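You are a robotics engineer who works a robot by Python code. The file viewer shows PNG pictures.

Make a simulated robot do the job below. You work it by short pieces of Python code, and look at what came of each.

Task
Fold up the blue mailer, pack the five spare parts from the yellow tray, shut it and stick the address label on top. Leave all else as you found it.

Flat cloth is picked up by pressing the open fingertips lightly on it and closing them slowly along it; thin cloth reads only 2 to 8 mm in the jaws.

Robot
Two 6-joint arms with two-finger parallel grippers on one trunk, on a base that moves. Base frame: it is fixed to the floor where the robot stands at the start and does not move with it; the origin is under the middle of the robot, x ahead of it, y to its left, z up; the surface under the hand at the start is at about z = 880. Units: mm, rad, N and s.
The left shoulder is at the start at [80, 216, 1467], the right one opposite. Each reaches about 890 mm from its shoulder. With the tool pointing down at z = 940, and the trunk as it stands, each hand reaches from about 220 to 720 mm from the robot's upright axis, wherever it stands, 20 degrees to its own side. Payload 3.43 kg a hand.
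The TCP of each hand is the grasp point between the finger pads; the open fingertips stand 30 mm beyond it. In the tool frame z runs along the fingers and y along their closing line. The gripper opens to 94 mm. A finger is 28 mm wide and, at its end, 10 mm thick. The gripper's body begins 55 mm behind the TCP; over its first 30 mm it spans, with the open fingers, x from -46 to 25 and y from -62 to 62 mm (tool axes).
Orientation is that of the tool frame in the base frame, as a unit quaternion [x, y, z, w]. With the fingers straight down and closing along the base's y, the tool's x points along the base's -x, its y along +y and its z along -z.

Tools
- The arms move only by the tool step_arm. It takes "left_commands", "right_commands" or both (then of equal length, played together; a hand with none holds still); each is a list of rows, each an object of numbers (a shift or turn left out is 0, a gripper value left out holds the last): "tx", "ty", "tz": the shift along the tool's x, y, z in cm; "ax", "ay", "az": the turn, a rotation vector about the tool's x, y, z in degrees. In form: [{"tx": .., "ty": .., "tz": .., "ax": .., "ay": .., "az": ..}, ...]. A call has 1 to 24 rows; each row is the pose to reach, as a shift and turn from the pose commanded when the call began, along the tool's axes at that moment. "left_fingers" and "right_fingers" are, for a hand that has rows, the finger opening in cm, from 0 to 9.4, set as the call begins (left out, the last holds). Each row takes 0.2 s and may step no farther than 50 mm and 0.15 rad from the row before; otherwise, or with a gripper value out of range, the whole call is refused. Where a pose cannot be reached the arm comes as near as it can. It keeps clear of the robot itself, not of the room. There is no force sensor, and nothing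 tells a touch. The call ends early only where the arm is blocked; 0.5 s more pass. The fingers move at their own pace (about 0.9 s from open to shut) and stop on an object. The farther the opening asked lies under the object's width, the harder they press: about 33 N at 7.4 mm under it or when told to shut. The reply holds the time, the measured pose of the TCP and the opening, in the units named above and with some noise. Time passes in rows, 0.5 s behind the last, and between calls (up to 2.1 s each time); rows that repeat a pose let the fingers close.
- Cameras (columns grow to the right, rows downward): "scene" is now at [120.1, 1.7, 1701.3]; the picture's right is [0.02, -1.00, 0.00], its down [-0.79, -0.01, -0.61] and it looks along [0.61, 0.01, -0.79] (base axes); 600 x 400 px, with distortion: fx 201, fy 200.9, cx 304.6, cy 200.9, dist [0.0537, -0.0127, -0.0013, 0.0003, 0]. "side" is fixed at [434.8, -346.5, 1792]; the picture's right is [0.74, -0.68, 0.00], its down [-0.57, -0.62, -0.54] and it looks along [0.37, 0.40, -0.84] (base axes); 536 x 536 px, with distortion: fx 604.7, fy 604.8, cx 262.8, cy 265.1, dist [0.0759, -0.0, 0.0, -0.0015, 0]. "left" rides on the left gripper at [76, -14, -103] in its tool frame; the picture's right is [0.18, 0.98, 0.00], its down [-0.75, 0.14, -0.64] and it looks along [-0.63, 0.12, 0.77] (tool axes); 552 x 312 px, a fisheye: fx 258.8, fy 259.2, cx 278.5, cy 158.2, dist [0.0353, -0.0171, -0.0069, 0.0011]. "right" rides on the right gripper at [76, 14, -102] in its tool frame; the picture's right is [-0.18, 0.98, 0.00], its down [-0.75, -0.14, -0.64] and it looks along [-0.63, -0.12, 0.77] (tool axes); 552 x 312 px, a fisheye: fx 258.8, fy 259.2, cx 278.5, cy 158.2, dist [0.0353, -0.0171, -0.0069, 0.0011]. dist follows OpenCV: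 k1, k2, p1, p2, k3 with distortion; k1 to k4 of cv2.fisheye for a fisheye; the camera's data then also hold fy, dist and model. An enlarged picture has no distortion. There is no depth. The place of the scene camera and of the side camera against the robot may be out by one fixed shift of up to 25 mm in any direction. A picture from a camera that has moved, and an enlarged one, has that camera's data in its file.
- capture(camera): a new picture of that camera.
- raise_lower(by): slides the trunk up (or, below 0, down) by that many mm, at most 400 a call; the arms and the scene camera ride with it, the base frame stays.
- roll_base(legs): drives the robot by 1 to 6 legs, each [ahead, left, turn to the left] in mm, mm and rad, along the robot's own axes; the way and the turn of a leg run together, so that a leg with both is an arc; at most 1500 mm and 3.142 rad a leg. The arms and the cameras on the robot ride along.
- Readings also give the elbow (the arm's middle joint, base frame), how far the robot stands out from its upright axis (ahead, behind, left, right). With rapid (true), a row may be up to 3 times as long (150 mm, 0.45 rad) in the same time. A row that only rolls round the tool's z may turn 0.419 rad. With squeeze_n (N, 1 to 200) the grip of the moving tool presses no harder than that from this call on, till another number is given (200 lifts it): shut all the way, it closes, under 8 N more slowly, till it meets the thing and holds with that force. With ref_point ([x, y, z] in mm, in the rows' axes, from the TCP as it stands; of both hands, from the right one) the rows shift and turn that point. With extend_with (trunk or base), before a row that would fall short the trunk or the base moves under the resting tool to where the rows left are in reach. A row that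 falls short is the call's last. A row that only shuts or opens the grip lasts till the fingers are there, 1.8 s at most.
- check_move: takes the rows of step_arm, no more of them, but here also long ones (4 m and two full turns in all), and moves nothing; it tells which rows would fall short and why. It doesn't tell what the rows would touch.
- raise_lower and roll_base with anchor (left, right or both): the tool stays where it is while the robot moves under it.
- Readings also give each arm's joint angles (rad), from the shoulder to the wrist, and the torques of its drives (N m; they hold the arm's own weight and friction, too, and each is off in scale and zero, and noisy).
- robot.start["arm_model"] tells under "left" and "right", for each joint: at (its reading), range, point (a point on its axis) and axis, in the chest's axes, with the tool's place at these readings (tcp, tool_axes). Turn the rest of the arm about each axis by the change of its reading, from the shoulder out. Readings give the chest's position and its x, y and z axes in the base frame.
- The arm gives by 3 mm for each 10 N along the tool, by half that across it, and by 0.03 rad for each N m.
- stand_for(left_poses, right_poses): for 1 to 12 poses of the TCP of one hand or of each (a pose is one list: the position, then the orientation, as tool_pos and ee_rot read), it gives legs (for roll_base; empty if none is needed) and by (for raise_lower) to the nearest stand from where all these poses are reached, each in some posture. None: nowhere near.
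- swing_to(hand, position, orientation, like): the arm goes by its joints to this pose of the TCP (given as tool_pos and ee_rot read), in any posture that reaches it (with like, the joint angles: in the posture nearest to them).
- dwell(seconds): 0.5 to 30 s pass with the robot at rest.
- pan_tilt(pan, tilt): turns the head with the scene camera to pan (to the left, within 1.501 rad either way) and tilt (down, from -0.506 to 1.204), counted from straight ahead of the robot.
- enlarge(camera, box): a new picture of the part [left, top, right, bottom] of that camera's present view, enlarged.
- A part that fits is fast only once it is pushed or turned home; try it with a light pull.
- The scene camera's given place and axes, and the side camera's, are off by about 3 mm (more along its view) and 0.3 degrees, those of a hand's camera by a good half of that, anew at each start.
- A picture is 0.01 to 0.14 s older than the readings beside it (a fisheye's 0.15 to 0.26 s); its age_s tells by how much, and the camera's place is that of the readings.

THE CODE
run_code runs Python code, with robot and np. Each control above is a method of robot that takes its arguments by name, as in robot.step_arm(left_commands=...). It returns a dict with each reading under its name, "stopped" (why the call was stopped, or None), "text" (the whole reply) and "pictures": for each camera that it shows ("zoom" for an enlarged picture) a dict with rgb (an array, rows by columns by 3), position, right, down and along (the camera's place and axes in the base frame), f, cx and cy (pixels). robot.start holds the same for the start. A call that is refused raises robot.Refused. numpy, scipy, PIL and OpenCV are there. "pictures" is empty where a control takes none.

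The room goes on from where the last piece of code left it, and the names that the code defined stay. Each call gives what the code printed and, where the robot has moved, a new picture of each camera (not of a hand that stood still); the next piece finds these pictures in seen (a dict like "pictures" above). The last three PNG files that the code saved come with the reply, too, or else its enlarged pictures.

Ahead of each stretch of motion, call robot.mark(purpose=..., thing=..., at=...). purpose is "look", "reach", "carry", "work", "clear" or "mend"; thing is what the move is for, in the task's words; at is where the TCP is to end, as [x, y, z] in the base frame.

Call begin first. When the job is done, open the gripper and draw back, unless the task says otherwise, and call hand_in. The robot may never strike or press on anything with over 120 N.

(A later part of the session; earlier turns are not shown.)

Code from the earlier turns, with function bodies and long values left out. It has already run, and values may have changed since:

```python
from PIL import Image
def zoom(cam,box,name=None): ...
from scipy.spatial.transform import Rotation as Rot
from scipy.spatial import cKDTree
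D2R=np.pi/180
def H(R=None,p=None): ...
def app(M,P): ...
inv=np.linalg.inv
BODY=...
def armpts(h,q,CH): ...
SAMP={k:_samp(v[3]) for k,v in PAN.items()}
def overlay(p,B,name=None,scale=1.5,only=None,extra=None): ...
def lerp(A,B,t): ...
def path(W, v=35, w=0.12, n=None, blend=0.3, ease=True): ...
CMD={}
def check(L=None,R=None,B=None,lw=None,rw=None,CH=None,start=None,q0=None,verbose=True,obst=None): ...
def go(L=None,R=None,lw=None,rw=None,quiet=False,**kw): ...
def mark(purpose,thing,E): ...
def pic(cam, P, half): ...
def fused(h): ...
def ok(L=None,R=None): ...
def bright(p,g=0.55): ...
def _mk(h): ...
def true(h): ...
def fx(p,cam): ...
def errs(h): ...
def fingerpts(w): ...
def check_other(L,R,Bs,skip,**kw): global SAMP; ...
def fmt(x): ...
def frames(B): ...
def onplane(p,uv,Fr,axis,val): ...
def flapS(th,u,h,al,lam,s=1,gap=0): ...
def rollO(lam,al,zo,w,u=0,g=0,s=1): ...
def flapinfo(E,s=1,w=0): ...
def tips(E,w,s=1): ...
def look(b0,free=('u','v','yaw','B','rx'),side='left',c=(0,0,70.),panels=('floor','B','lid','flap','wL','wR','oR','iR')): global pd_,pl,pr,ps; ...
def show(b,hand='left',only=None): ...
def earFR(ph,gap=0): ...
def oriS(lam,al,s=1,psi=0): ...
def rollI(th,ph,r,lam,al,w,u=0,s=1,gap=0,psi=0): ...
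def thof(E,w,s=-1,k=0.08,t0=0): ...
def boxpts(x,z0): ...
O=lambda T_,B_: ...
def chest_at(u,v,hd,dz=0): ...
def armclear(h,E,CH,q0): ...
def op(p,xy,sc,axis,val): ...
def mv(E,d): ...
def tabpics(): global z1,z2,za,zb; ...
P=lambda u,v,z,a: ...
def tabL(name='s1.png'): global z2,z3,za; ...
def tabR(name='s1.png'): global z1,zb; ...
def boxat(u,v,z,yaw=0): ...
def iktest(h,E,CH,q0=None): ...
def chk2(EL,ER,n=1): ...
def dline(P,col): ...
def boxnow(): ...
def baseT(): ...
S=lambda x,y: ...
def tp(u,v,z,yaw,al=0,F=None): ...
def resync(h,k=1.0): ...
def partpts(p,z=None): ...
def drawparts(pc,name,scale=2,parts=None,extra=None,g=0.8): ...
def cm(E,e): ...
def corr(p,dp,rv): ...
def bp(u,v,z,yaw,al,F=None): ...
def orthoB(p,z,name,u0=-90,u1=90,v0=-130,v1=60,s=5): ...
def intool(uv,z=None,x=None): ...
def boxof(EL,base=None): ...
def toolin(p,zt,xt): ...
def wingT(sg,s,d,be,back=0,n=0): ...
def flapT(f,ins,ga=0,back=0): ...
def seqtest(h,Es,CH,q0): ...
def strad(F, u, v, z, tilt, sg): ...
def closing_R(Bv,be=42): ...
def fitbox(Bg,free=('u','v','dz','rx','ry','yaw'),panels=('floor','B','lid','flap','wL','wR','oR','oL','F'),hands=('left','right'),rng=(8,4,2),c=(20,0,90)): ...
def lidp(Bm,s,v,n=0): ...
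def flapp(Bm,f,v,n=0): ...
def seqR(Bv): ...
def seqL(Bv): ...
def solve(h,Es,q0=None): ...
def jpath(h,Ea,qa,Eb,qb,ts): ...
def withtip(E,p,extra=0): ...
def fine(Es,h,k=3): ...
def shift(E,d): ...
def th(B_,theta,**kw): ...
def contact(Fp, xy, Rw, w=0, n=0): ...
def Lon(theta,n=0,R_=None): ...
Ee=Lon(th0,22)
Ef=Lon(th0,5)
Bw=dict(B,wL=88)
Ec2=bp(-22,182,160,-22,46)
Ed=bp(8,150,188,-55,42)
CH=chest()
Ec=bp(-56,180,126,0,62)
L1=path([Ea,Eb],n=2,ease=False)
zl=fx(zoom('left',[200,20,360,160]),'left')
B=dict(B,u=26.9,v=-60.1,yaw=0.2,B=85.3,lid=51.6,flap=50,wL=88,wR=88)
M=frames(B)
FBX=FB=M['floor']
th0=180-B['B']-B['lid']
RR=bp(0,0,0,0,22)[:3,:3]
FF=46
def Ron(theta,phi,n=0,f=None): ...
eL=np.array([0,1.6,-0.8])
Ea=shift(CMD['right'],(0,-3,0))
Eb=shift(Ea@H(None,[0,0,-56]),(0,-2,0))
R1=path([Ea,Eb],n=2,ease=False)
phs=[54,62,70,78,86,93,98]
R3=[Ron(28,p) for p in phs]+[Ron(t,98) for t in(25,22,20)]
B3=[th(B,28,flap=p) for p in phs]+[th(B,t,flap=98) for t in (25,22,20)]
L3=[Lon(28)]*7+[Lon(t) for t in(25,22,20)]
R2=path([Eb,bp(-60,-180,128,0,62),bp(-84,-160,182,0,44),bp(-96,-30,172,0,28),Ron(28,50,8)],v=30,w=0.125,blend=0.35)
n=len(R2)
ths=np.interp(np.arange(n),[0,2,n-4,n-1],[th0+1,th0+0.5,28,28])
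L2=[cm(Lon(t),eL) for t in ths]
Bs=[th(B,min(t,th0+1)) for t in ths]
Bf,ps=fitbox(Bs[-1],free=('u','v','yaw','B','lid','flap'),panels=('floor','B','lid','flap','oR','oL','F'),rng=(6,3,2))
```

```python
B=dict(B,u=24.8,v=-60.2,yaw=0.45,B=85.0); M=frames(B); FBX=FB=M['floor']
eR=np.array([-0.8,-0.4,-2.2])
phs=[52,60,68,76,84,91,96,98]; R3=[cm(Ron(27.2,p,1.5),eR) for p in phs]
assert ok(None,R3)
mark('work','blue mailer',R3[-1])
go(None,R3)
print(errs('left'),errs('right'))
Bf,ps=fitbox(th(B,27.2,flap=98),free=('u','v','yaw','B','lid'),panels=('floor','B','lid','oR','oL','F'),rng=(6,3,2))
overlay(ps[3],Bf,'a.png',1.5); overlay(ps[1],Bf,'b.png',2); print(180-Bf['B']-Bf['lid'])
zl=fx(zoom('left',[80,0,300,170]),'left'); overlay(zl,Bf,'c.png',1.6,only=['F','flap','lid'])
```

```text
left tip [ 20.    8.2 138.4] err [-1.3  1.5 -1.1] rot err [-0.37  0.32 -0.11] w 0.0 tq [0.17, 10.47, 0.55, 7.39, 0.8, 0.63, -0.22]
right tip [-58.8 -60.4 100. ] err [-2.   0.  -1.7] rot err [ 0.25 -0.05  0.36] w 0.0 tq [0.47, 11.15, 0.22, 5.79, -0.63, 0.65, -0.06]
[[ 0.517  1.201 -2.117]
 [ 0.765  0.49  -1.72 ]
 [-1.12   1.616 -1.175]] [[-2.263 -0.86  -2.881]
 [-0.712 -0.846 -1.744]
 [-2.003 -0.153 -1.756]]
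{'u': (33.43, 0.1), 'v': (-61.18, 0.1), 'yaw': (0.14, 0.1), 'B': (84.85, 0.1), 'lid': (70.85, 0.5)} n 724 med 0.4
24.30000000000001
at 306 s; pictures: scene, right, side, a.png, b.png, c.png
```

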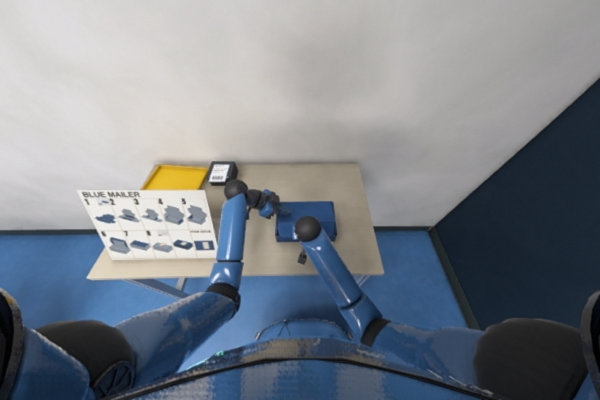

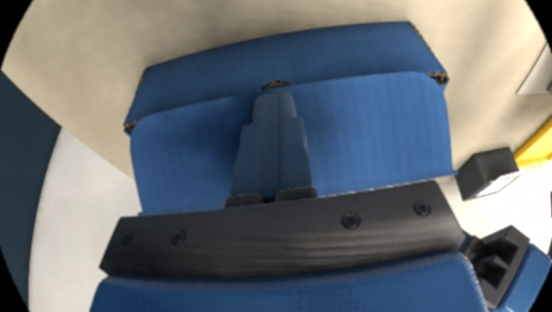

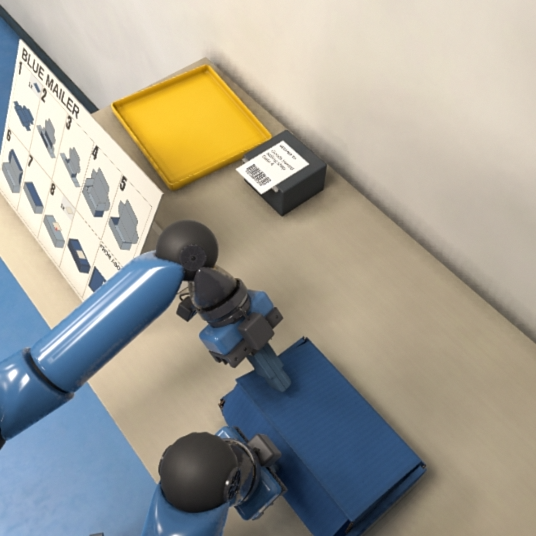

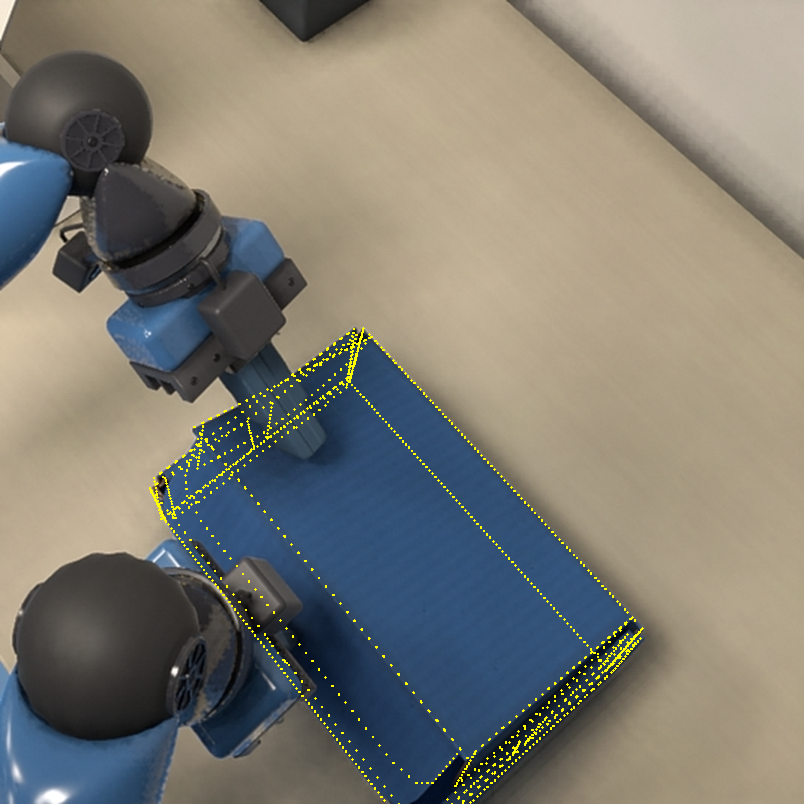

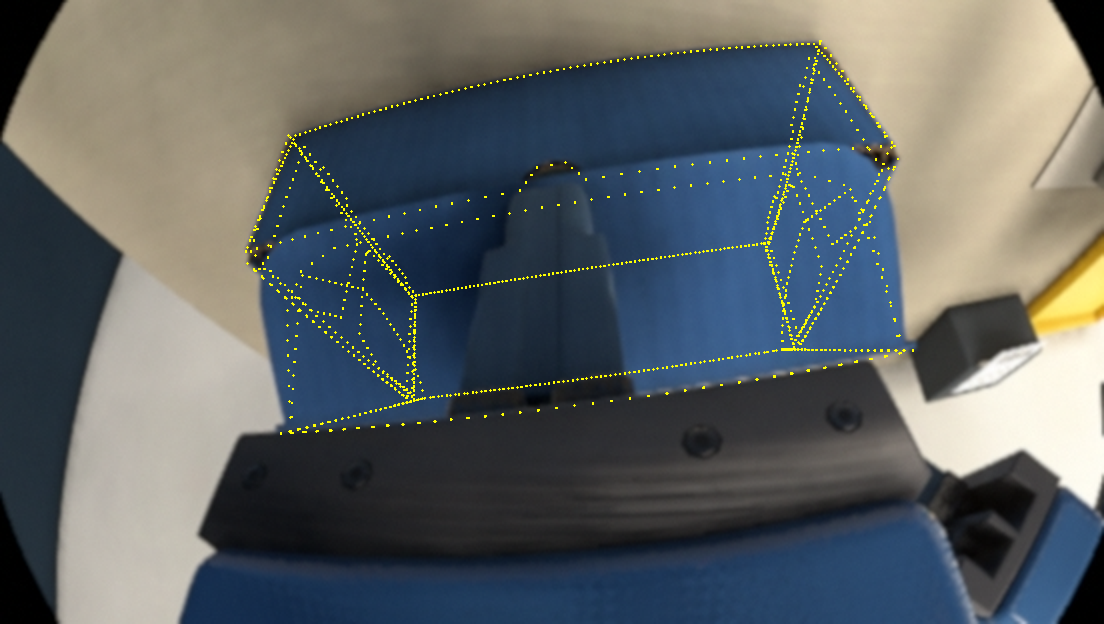

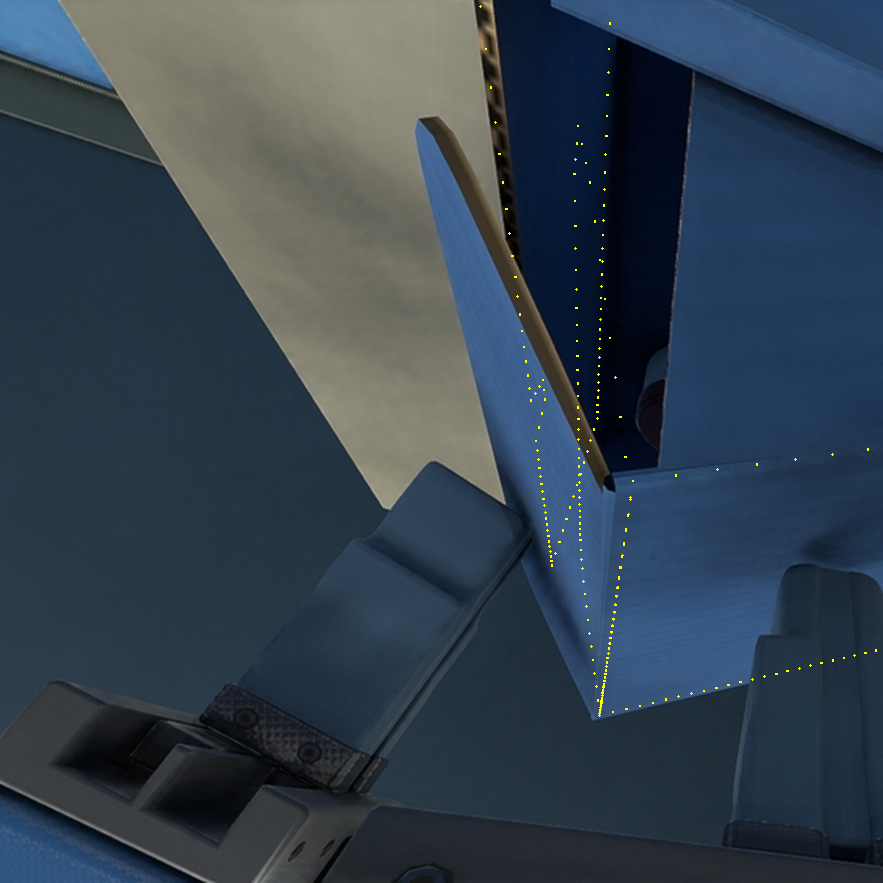

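```python
Bg=dict(Bf,flap=77)
Bf,ps=fitbox(Bg,free=('u','v','yaw','B','lid','flap','F'),panels=('floor','B','lid','flap','oR','oL','F'),rng=(5,3,2))
zl=fx(zoom('left',[80,0,300,170]),'left'); overlay(zl,Bf,'c.png',1.6,only=['F','flap','lid'])
B=dict(Bf); M=frames(B); FBX=FB=M['floor']; th0=180-B['B']-B['lid']; print(th0,flapp(B,69,0),app(inv(FBX)@M['F'],(-154.5,30,2)))
for h,k in(('left','lid'),('right','flap')):
    Q=app(inv(M[k])@lerp(fused(h),true(h),0.4),fingerpts(0)); i=Q[:,2].argmax(); print(h,Q[i].round(1))
RB=bp(0,0,0,-82,30)[:3,:3]
def gapto(E,keys,Bm,w=0):
    Mm=frames(Bm); T_=cKDTree(np.vstack([app(Mm[k],SAMP[k]) for k in keys])); return T_.query(app(E,fingerpts(w)))[0].min()
for u in (100,104,106,108,112): 
    E=bp(u,8,56,-82,30); Q=app(inv(M['B'])@E,fingerpts(0)); m=Q[:,0]<157; print(u,Q[m][:,2].max().round(1),Q[m][Q[m][:,2].argmax()].round(0),round(gapto(E,['B','lid'],B),1))
```

```text
{'u': (33.41, 0.1), 'v': (-61.09, 0.1), 'yaw': (0.16, 0.1), 'B': (84.82, 0.1), 'lid': (71.37, 0.2), 'flap': (76.86, 0.3), 'F': (84.84, 0.4)} n 812 med 0.39
23.810000000000002 [-97.924  -0.     84.604] [-85.249  30.     75.786]
left [271.9  78.4  -4.4]
right [351.8  -3.6   3. ]
100 7.0 [156.  33.   7.] 0.6
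104 3.0 [156.  33.   3.] 0.5
106 1.0 [156.  33.   1.] 0.9
108 -1.0 [156.  33.  -1.] 2.2
112 -4.9 [157.  33.  -5.] 6.1
at 306 s; pictures: c.png
```

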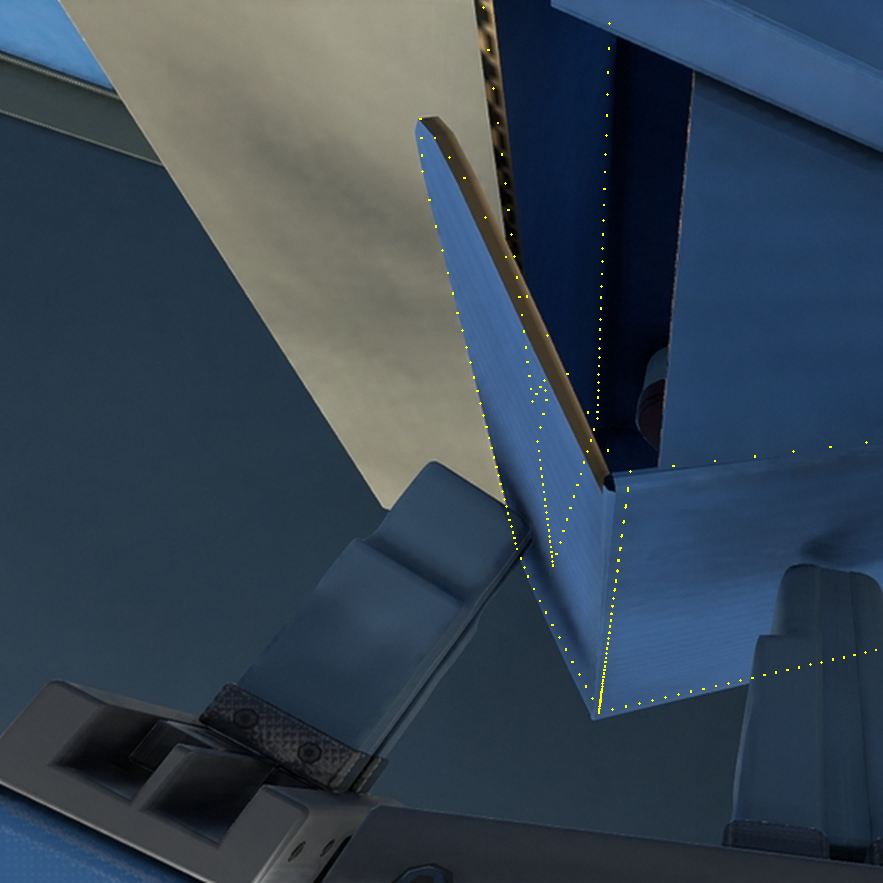

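```python
eL=np.array([0,1.0,-2.0])
W=[CMD['left'],cm(bp(40,40,140,-81,37),eL),cm(bp(114,-18,100,-82,30),eL),cm(bp(112,-22,57,-82,30),eL),cm(bp(108.5,-22,56,-82,30),eL)]
L_=path(W,v=26,blend=0.35)
print([app(inv(FBX),app(a,(0,0,30))).round(0).tolist() for a in L_])
check(fine(L_,'left'),None,B); assert ok(L_,None)
mark('reach','blue mailer',W[-1])
go(L_,None)
print(errs('left'),errs('right'))
Bf,ps=fitbox(B,free=('u','v','yaw','B','lid','flap','F'),panels=('floor','B','lid','flap','oR','oL','F'),rng=(5,3,2))
zl=fx(zoom('left',[200,20,360,160]),'left'); overlay(zl,Bf,'c.png',1.3,only=['B','lid']); overlay(ps[3],Bf,'a.png',1.5)
Q=app(inv(frames(Bf)['B'])@lerp(fused('left'),true('left'),0.4),fingerpts(0)); m=Q[:,0]<157; print(Q[m][Q[m][:,2].argmax()].round(1))
```

```text
[[-0.0, 61.0, 140.0], [21.0, 49.0, 140.0], [41.0, 36.0, 135.0], [61.0, 22.0, 129.0], [79.0, 8.0, 121.0], [96.0, -5.0, 107.0], [109.0, -17.0, 90.0], [112.0, -22.0, 67.0], [108.0, -23.0, 58.0]]
n=27 arm-arm 23.92@0; left -dq -0.07@20; left body-box 19.6@26 lid; left body-z 115.75@26; left card 100.44@0; left fing-box 3.04@26 lid; left jointmargin 0.31@2 j5; left tip-z 51.0@26; right -dq -0.01@0; right body-box 63.28@0 lid; right fing-box 1.2@0 flap; right jointmargin 0.35@26 j5; right tip-z 96.52@0
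left tip [140.4 -82.6  56.1] err [-1.5  1.2 -1.9] rot err [-0.27  0.14 -0.43] w 0.0 tq [0.16, 17.6, 0.62, 7.87, 0.62, 0.51, -0.23]
right tip [-58.5 -60.5  99.8] err [-1.7 -0.  -2. ] rot err [ 0.22 -0.04  0.35] w 0.0 tq [0.18, 11.35, -0.43, 5.85, -0.63, 0.54, -0.05]
[[-1.105 -0.366 -3.281]
 [-0.226  0.566 -2.656]
 [-1.371  1.317 -1.976]] [[-2.064 -0.845 -3.081]
 [-0.742 -0.946 -2.551]
 [-1.718 -0.177 -1.97 ]]
{'u': (33.0, 0.1), 'v': (-61.0, 0.1), 'yaw': (0.18, 0.1), 'B': (84.56, 0.1), 'lid': (71.38, 0.2), 'flap': (80.18, 0.5), 'F': (84.76, 0.4)} n 695 med 0.57
[155.8   2.1  -0.7]
at 308 s; pictures: scene, left, side, c.png, a.png
```

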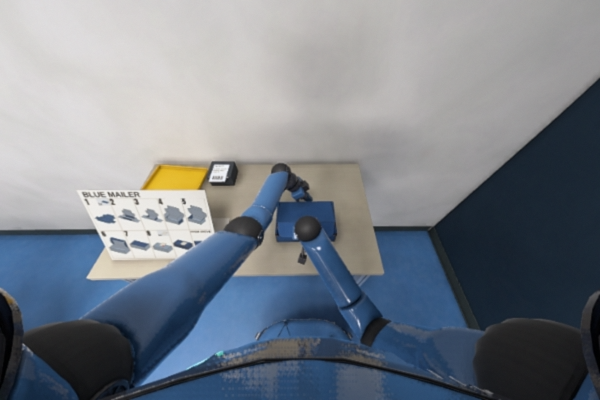

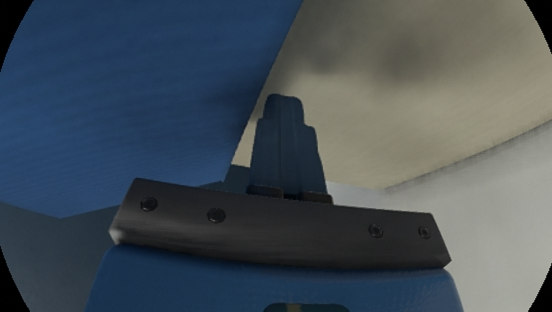

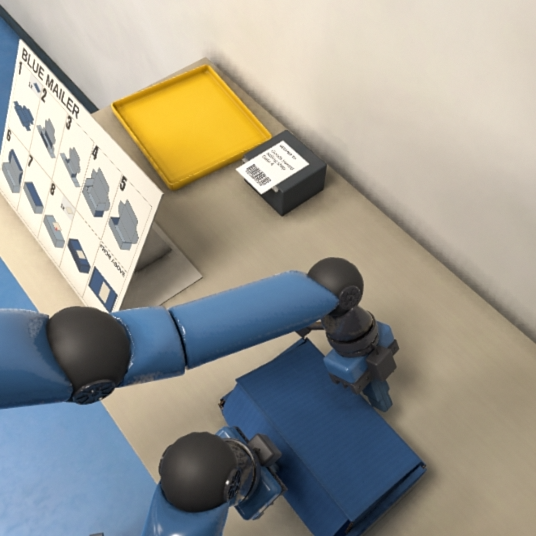

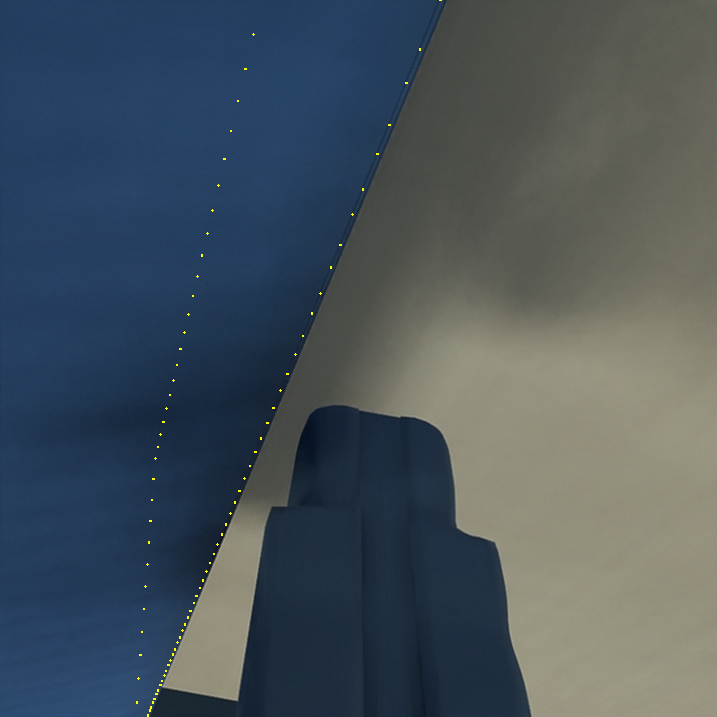

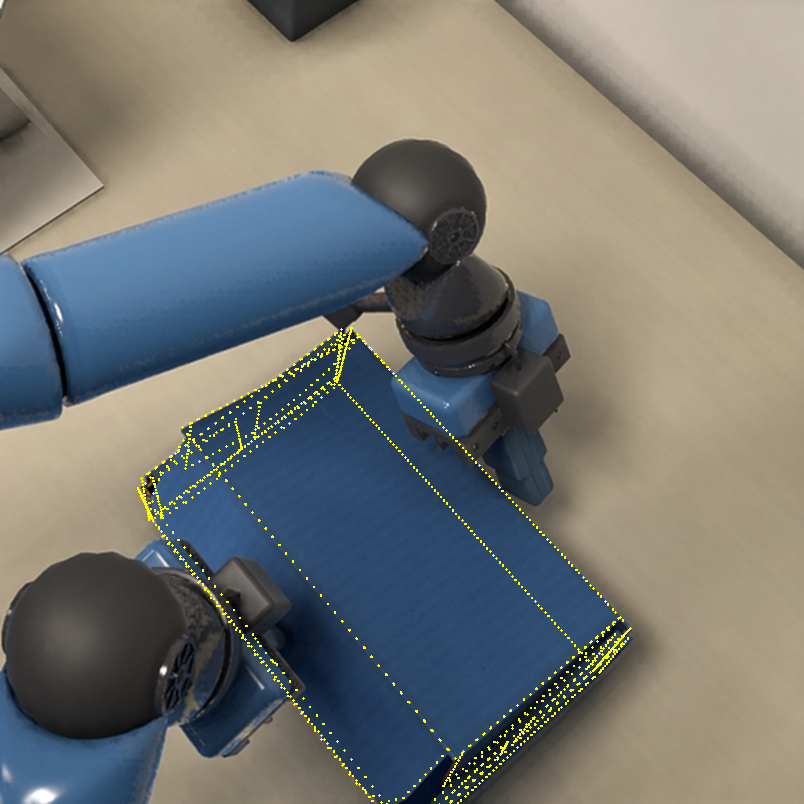

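```python
B=dict(B,u=33.2,v=-61.0,B=84.7,lid=71.4,flap=77); M=frames(B); FBX=FB=M['floor']; th0=180-B['B']-B['lid']
R0=CMD['right'].copy(); P0=flapp(B,42,0)
def Rat(theta,phi): return shift(R0,flapp(th(B,theta,flap=phi),42,0)-P0)
sq=[(25.3,78),(26.8,83),(27.3,89),(27,95),(26.5,100)]
R_=[Rat(*x) for x in sq]; Lb=shift(CMD['left'],(-4,0,0))
print([(flapp(th(B,t,flap=p),69,0).round(0).tolist()) for t,p in sq]); print([app(inv(FBX),app(a,(0,0,30))).round(0).tolist() for a in R_])
mark('work','blue mailer',R_[-1])
go([Lb]*len(R_),R_)
print(errs('left'),errs('right'))
Bf,ps=fitbox(th(B,26.5,flap=97),free=('u','v','yaw','B','lid','flap','F'),panels=('floor','B','lid','flap','oR','oL','F'),rng=(6,3,2)); print(180-Bf['B']-Bf['lid'],flapp(Bf,69,0))
overlay(ps[1],Bf,'b.png',2); zs1=pic('side',app(FBX,(-70,115,95)),45); overlay(zs1,Bf,'a.png',1.3,only=['F','flap','lid'])
zr=fx(zoom('right',[330,20,490,180]),'right'); overlay(zr,Bf,'c.png',1.3,only=['F','flap','lid'])
```

```text
[[-96.0, -0.0, 89.0], [-91.0, 0.0, 90.0], [-85.0, -0.0, 87.0], [-79.0, -0.0, 83.0], [-73.0, -0.0, 80.0]]
[[-89.0, 1.0, 105.0], [-85.0, 1.0, 108.0], [-81.0, 1.0, 107.0], [-77.0, 1.0, 104.0], [-74.0, 1.0, 101.0]]
left tip [137.3 -81.8  56.4] err [-0.7  2.  -1.6] rot err [-0.34  0.   -0.37] w 0.0 tq [-1.15, 16.47, 0.44, 6.56, 0.72, -0.2, -0.16]
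right tip [-42.3 -62.1  99. ] err [-1.7 -1.6 -2.1] rot err [0.05 0.36 0.32] w 0.0 tq [1.18, 13.02, -0.11, 6.45, -0.81, 1.12, -0.06]
[[ 1.17  -0.082 -2.781]
 [ 1.477  0.81  -1.989]
 [-0.596  2.148 -1.672]] [[-2.003 -1.493 -2.053]
 [-2.025 -1.875 -2.488]
 [-1.477 -1.729 -2.065]]
{'u': (36.34, 0.1), 'v': (-61.57, 0.1), 'yaw': (0.43, 0.1), 'B': (85.38, 0.1), 'lid': (69.33, 0.2), 'flap': (89.0, 0.6), 'F': (83.72, 0.3)} n 712 med 0.6
25.290000000000006 [-86.177  -0.     81.435]
at 310 s; pictures: scene, right, side, b.png, a.png, c.png
```

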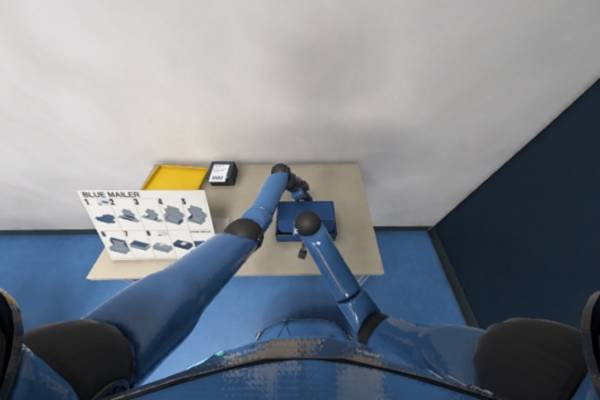

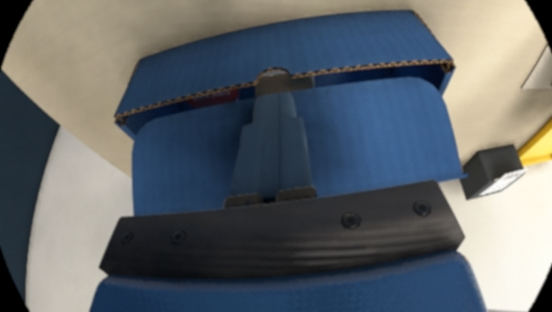

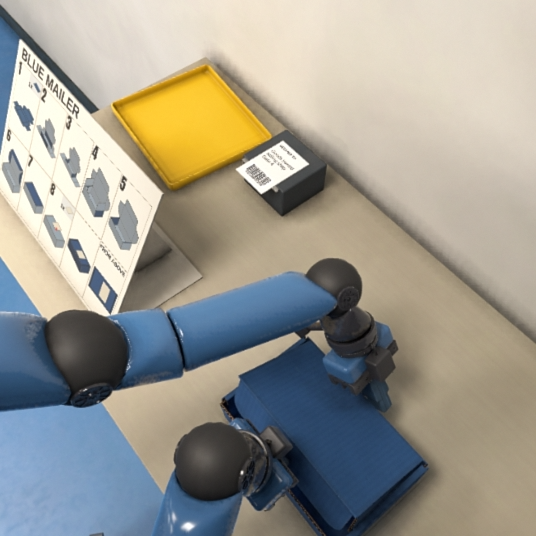

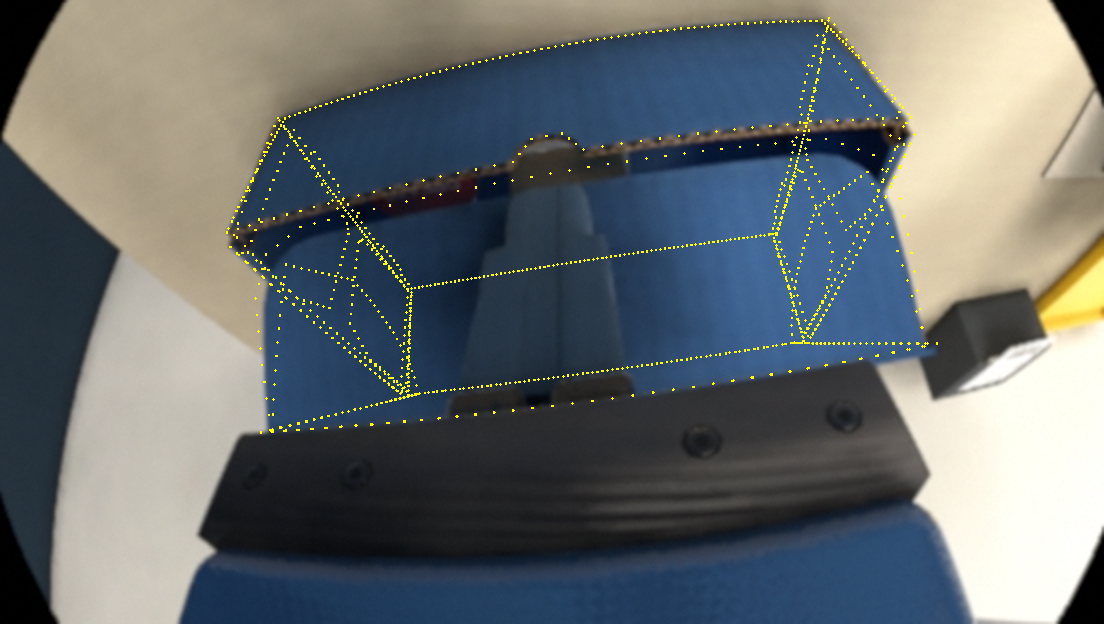

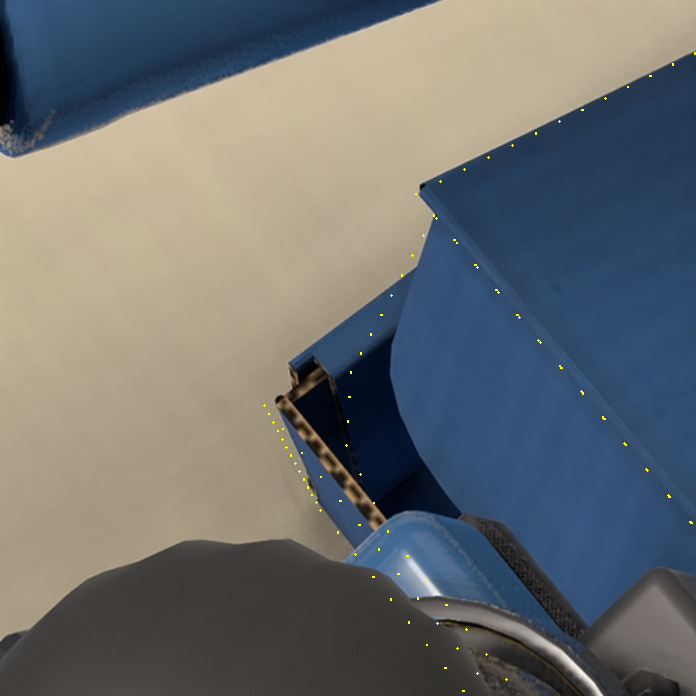

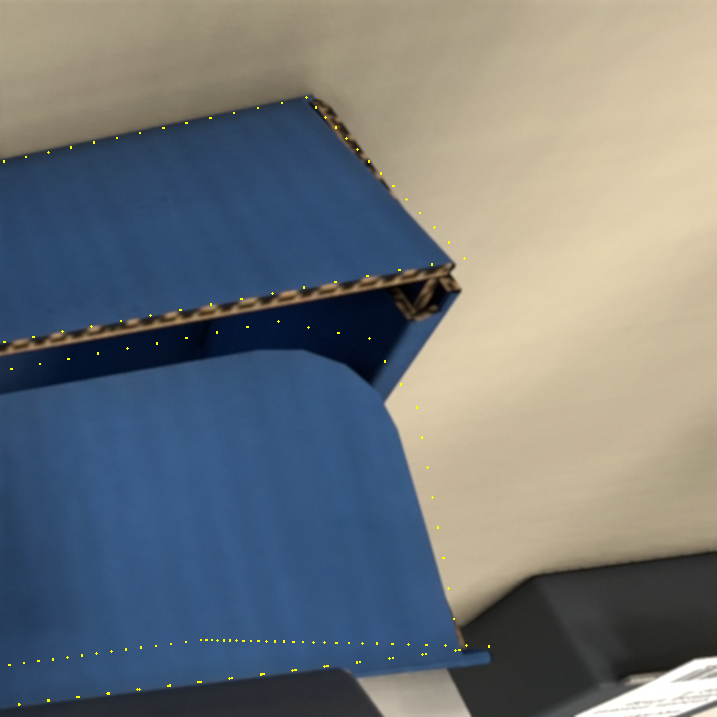

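```python
Bt=dict(Bf,flap=98,F=85.3)
overlay(zs1,Bt,'a.png',1.3,only=['F','flap','lid']); overlay(zr,Bt,'c.png',1.3,only=['F','flap','lid'])
print(flapp(Bt,69,0),app(inv(frames(Bt)['floor'])@frames(Bt)['F'],(-154.5,30,2)))
Q=app(inv(frames(Bt)['flap'])@lerp(fused('right'),true('right'),0.4),fingerpts(0)); print(Q[Q[:,2].argmax()].round(1))
Q=app(inv(frames(Bt)['floor'])@lerp(fused('right'),true('right'),0.4),fingerpts(0)); print(Q[Q[:,2].argmin()].round(1),Q[(Q[:,0]>-88)&(Q[:,0]<-83)][:,2].min())
```

```text
[-76.182  -0.     77.27 ] [-84.649  30.     75.83 ]
[350.9  -4.    1.8]
[-92.   -4.   93.7] 95.77490400601835
at 310 s; pictures: a.png, c.png
```

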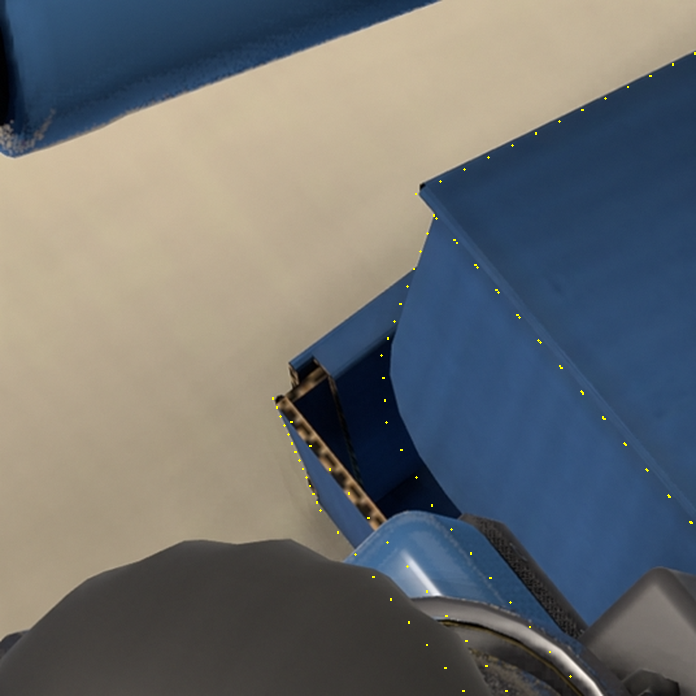

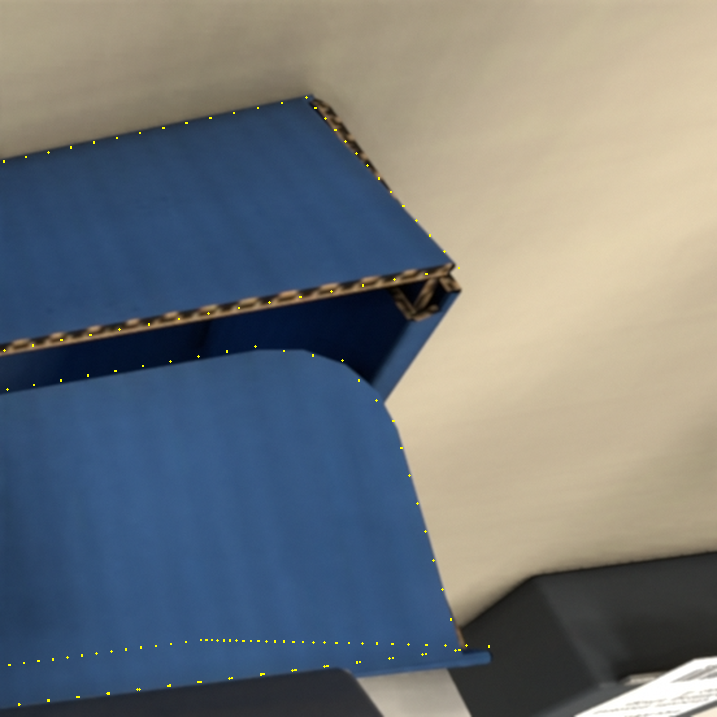

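```python
B=dict(Bt,flap=99); M=frames(B); FBX=FB=M['floor']; th0=180-B['B']-B['lid']
R0=CMD['right'].copy(); P0=flapp(B,40.5,0)
def Rat(theta,phi): return shift(R0,flapp(th(B,theta,flap=phi),40.5,0)-P0)
sq=[(24.3,99),(22.5,99),(20.7,98.5),(19.3,98),(19,98)]
R_=[Rat(*x) for x in sq]
print([(flapp(th(B,t,flap=p),69,0).round(0).tolist()) for t,p in sq]); print([app(inv(FBX),app(a,(0,0,30))).round(0).tolist() for a in R_])
mark('work','blue mailer',R_[-1])
go(None,R_)
print(errs('right'))
Bf,ps=fitbox(th(B,19,flap=98),free=('u','v','yaw','B','lid'),panels=('floor','B','lid','oR','oL','F'),rng=(6,3,2)); print(180-Bf['B']-Bf['lid'],flapp(Bf,69,0))
overlay(ps[1],Bf,'b.png',2); zs1=pic('side',app(FBX,(-70,115,95)),45); overlay(zs1,Bf,'a.png',1.3,only=['F','flap','lid'])
zr=fx(zoom('right',[330,20,490,180]),'right'); overlay(zr,Bf,'c.png',1.3,only=['F','flap','lid'])
```

```text
[[-75.0, 0.0, 74.0], [-75.0, 0.0, 69.0], [-75.0, 0.0, 64.0], [-75.0, 0.0, 60.0], [-75.0, 0.0, 60.0]]
[[-77.0, 2.0, 98.0], [-78.0, 2.0, 94.0], [-79.0, 2.0, 89.0], [-80.0, 2.0, 85.0], [-80.0, 2.0, 84.0]]
left tip [137.4 -81.8  56.4] err [-0.6  2.  -1.6] rot err [-0.34  0.03 -0.37] w 0.0 tq [-0.63, 16.69, 0.42, 6.73, 0.74, -0.09, -0.24]
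right tip [-44.9 -61.2  81.3] err [-1.4 -0.8 -3.1] rot err [0.24 0.16 0.25] w 0.0 tq [0.65, 12.48, -0.19, 6.53, -0.67, 0.91, 0.01]
[[ 1.349 -2.033 -2.308]
 [-0.832 -1.486 -2.438]
 [-1.307 -0.938 -3.076]]
{'u': (34.57, 0.2), 'v': (-61.44, 0.1), 'yaw': (0.3, 0.1), 'B': (84.0, 0.2), 'lid': (75.41, 0.4)} n 584 med 1.1
20.590000000000003 [-73.879  -0.     63.842]
at 311 s; pictures: scene, right, side, b.png, a.png, c.png
```

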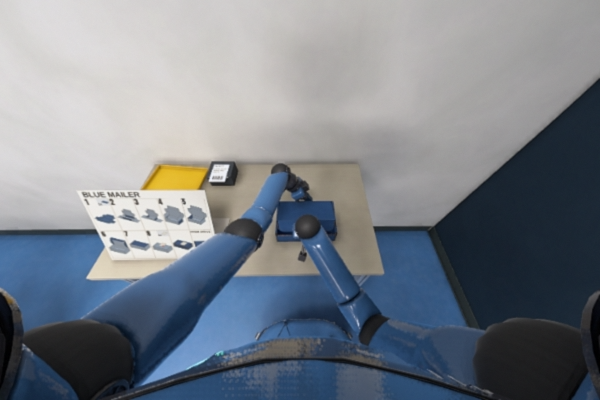

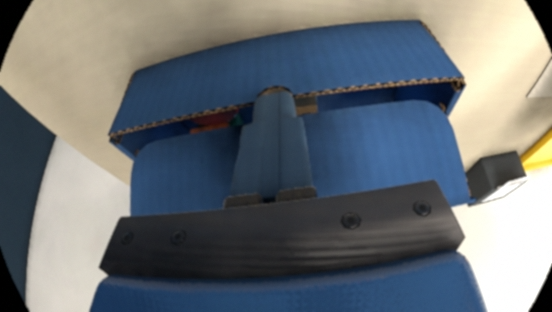

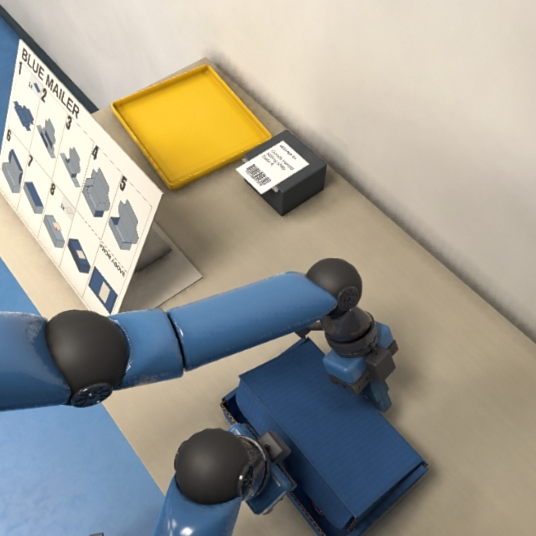

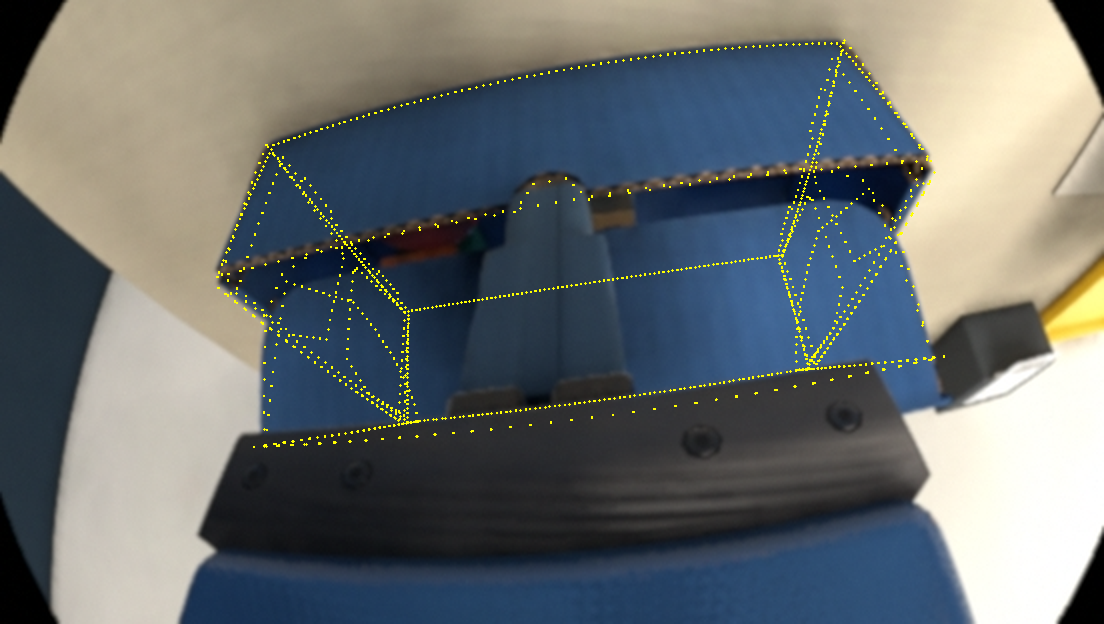

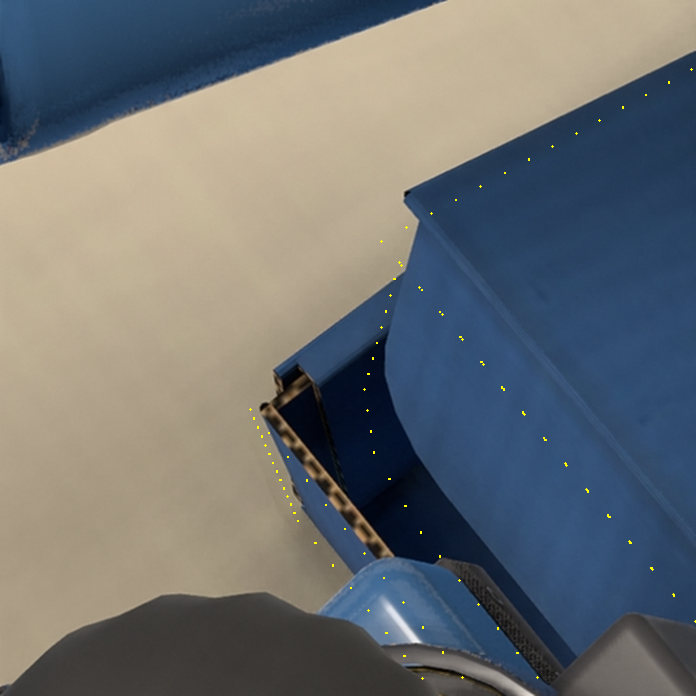

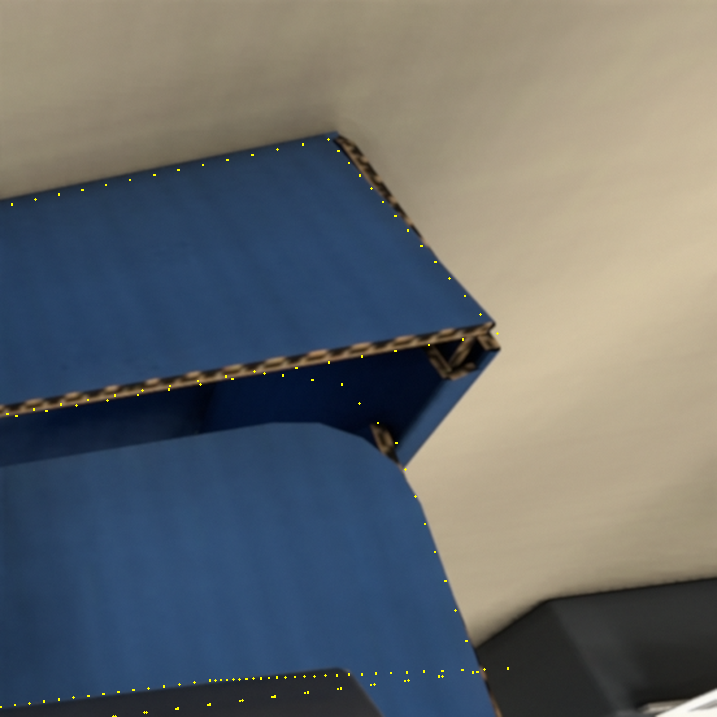

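```python
Bf,ps=fitbox(dict(B,flap=101),free=('u','v','yaw','B','lid'),panels=('floor','B','lid','oR','oL','F'),rng=(3,2)); Bf=dict(Bf,flap=101)
overlay(zs1,Bf,'a.png',1.3,only=['F','flap','lid']); overlay(zr,Bf,'c.png',1.3,only=['F','flap','lid'])
zs2=pic('side',app(FBX,(10,-118,80)),60); Image.fromarray(bright(zs2,0.6)).save('b.png')
B=Bf; M=frames(B); FBX=FB=M['floor']; th0=180-B['B']-B['lid']; print(th0,flapp(B,69,0))
Q=app(inv(M['flap'])@lerp(fused('right'),true('right'),0.4),fingerpts(0)); print(Q[Q[:,2].argmax()].round(1))
piv=app(M['B'],(155.3,0,0)); print(app(inv(FBX),piv))
def leanL(E,a): return H(None,piv)@H(Rot.from_rotvec(FBX[:3,1]*(-a*D2R)).as_matrix(),[0,0,0])@H(None,-piv)@E
ELt=lerp(fused('left'),true('left'),0.4)
RAIL=np.array([[x,y,z] for x in(-22,22) for y in(-51,51) for z in(-55,-76)]+[[x,y,z] for x in(-25,25) for y in(-50,50) for z in(-78,-120)],float)
for a in (0,10,15,20,25,28,31,34):
    Q=app(inv(FBX)@leanL(ELt,a),RAIL); hp_=app(inv(FBX),piv); an=np.degrees(np.arctan2(Q[:,2]-hp_[2],hp_[0]-Q[:,0])); i=an.argmin(); print(a,an[i].round(1),RAIL[i],Q[i].round(0))
L_=[leanL(CMD['left'],a) for a in(6,13,20,25,29,31)]
check_other(L_,None,B,['lid','B','flap']); print(ok(L_,None))
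```

```text
{'u': (34.61, 0.2), 'v': (-61.59, 0.1), 'yaw': (0.36, 0.1), 'B': (84.01, 0.2), 'lid': (69.85, 0.3)} n 607 med 1.0
26.14 [-70.903  -0.     78.418]
[369.9  -3.8   3. ]
[88.405  0.    76.282]
0 43.8 [ 22. -51. -55.] [ 45.  33. 118.]
10 33.8 [ 22. -51. -55.] [ 38.  33. 110.]
15 28.8 [ 22. -51. -55.] [ 36.  33. 105.]
20 23.8 [ 22. -51. -55.] [ 33.  33. 101.]
25 18.8 [ 22. -51. -55.] [31. 33. 96.]
28 15.8 [ 22. -51. -55.] [30. 33. 93.]
31 12.8 [ 22. -51. -55.] [30. 33. 90.]
34 9.8 [ 22. -51. -55.] [29. 33. 86.]
n=6 arm-arm 5.9@5; left -dq -0.19@0; left body-box 2.39@5 wL; left body-z 84.5@5; left fing-box 55.07@0 floor; left jointmargin 0.76@0 j5; left tip-z 52.09@0; right -dq -0.01@0; right body-box 68.24@0 wL; right fing-box 6.52@5 F; right jointmargin 0.41@5 j5; right tip-z 79.15@5
True
at 311 s; pictures: scene, side, a.png, c.png, b.png
```

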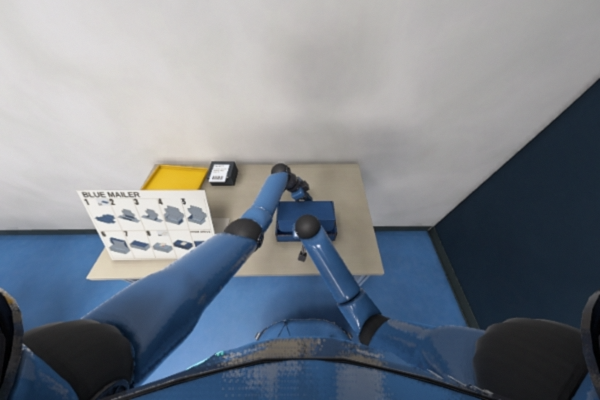

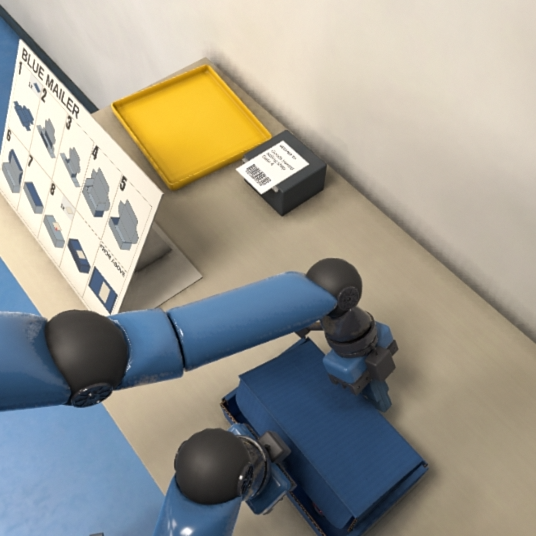

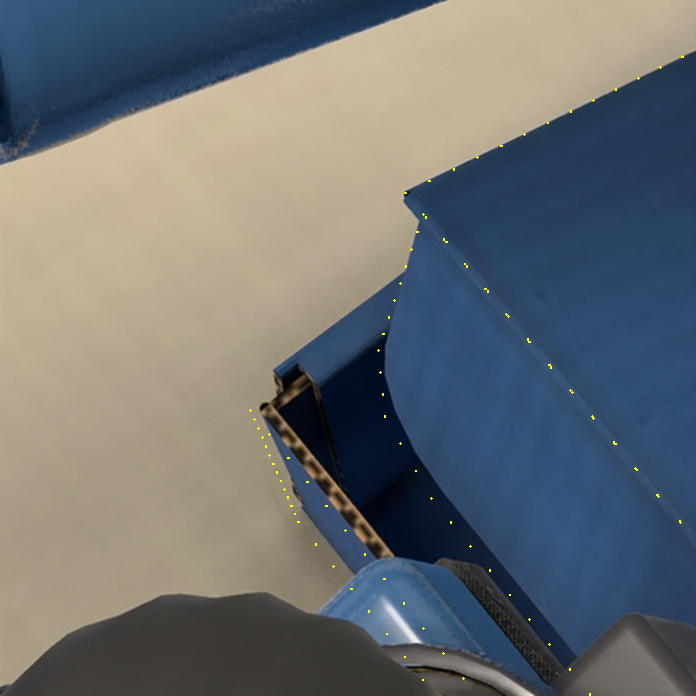

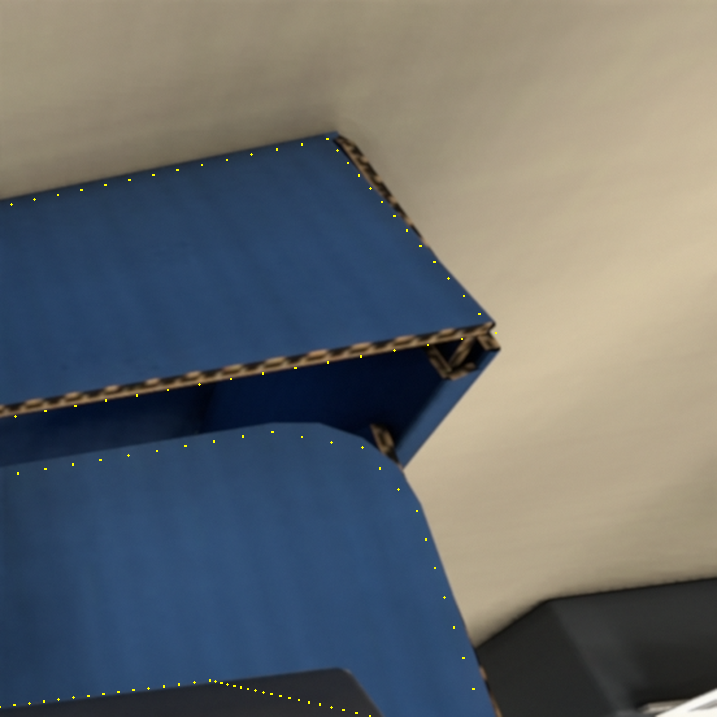

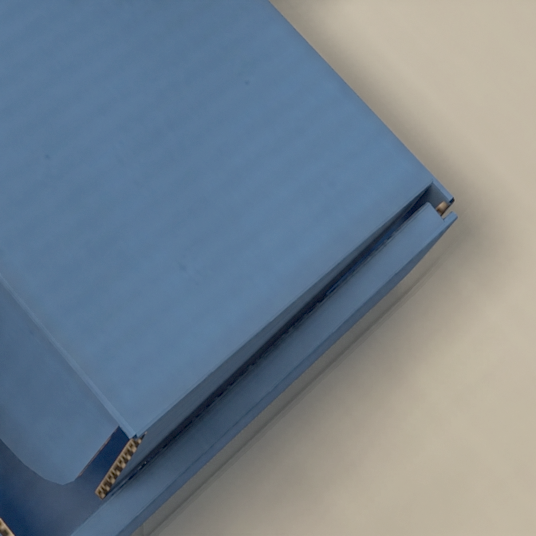

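```python
Bp=BODY['left']; CAMP=Bp[Bp[:,0]>46]; print(CAMP.min(0),CAMP.max(0))
RP=app(true('right'),BODY['right'])
for a,t in ((0,26),(18,26),(24,20),(29,16),(31,14)):
    E=leanL(ELt,a); Mm=frames(th(B,t)); T_=cKDTree(np.vstack([app(Mm[k],SAMP[k]) for k in('lid','wL','tL','oL')]))
    Q=app(E,CAMP); d,_=T_.query(Q); i=d.argmin()
    Qb=app(E,Bp); d2,j2=cKDTree(RP).query(Qb); i2=d2.argmin()
    ap=armpts('left',solve('left',[CMD['left'],leanL(CMD['left'],a)])[-1],CH)
    print(a,d[i].round(1),CAMP[i].round(0),app(inv(FBX),Q[i]).round(0),'| hand-hand',d2[i2].round(0),Bp[i2].round(0),BODY['right'][j2[i2]].round(0),'arm',cKDTree(RP).query(ap)[0].min().round(0))
```

```text
[  46.694  -37.825 -217.188] [103.845  15.394 -86.3  ]
0 23.2 [ 90. -21. -89.] [ 65. 112. 113.] | hand-hand 98.0 [ -22.  -62. -115.] [-66.  20. -85.] arm 41.0
18 8.0 [ 90. -29. -94.] [ 45. 113. 106.] | hand-hand 69.0 [ -46.  -62. -115.] [-66.   4. -85.] arm 18.0
24 7.9 [ 90. -29. -94.] [ 43. 113. 101.] | hand-hand 57.0 [  -8.  -49. -208.] [-46.  62. -92.] arm 13.0
29 6.9 [ 90. -29. -94.] [ 41. 113.  97.] | hand-hand 42.0 [  -8.  -49. -208.] [-46.  62. -85.] arm 9.0
31 6.9 [ 90. -29. -94.] [ 40. 113.  95.] | hand-hand 37.0 [ -18.  -46. -200.] [-46.  62. -78.] arm 8.0
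at 311 s; pictures: none, as the robot has not moved
```

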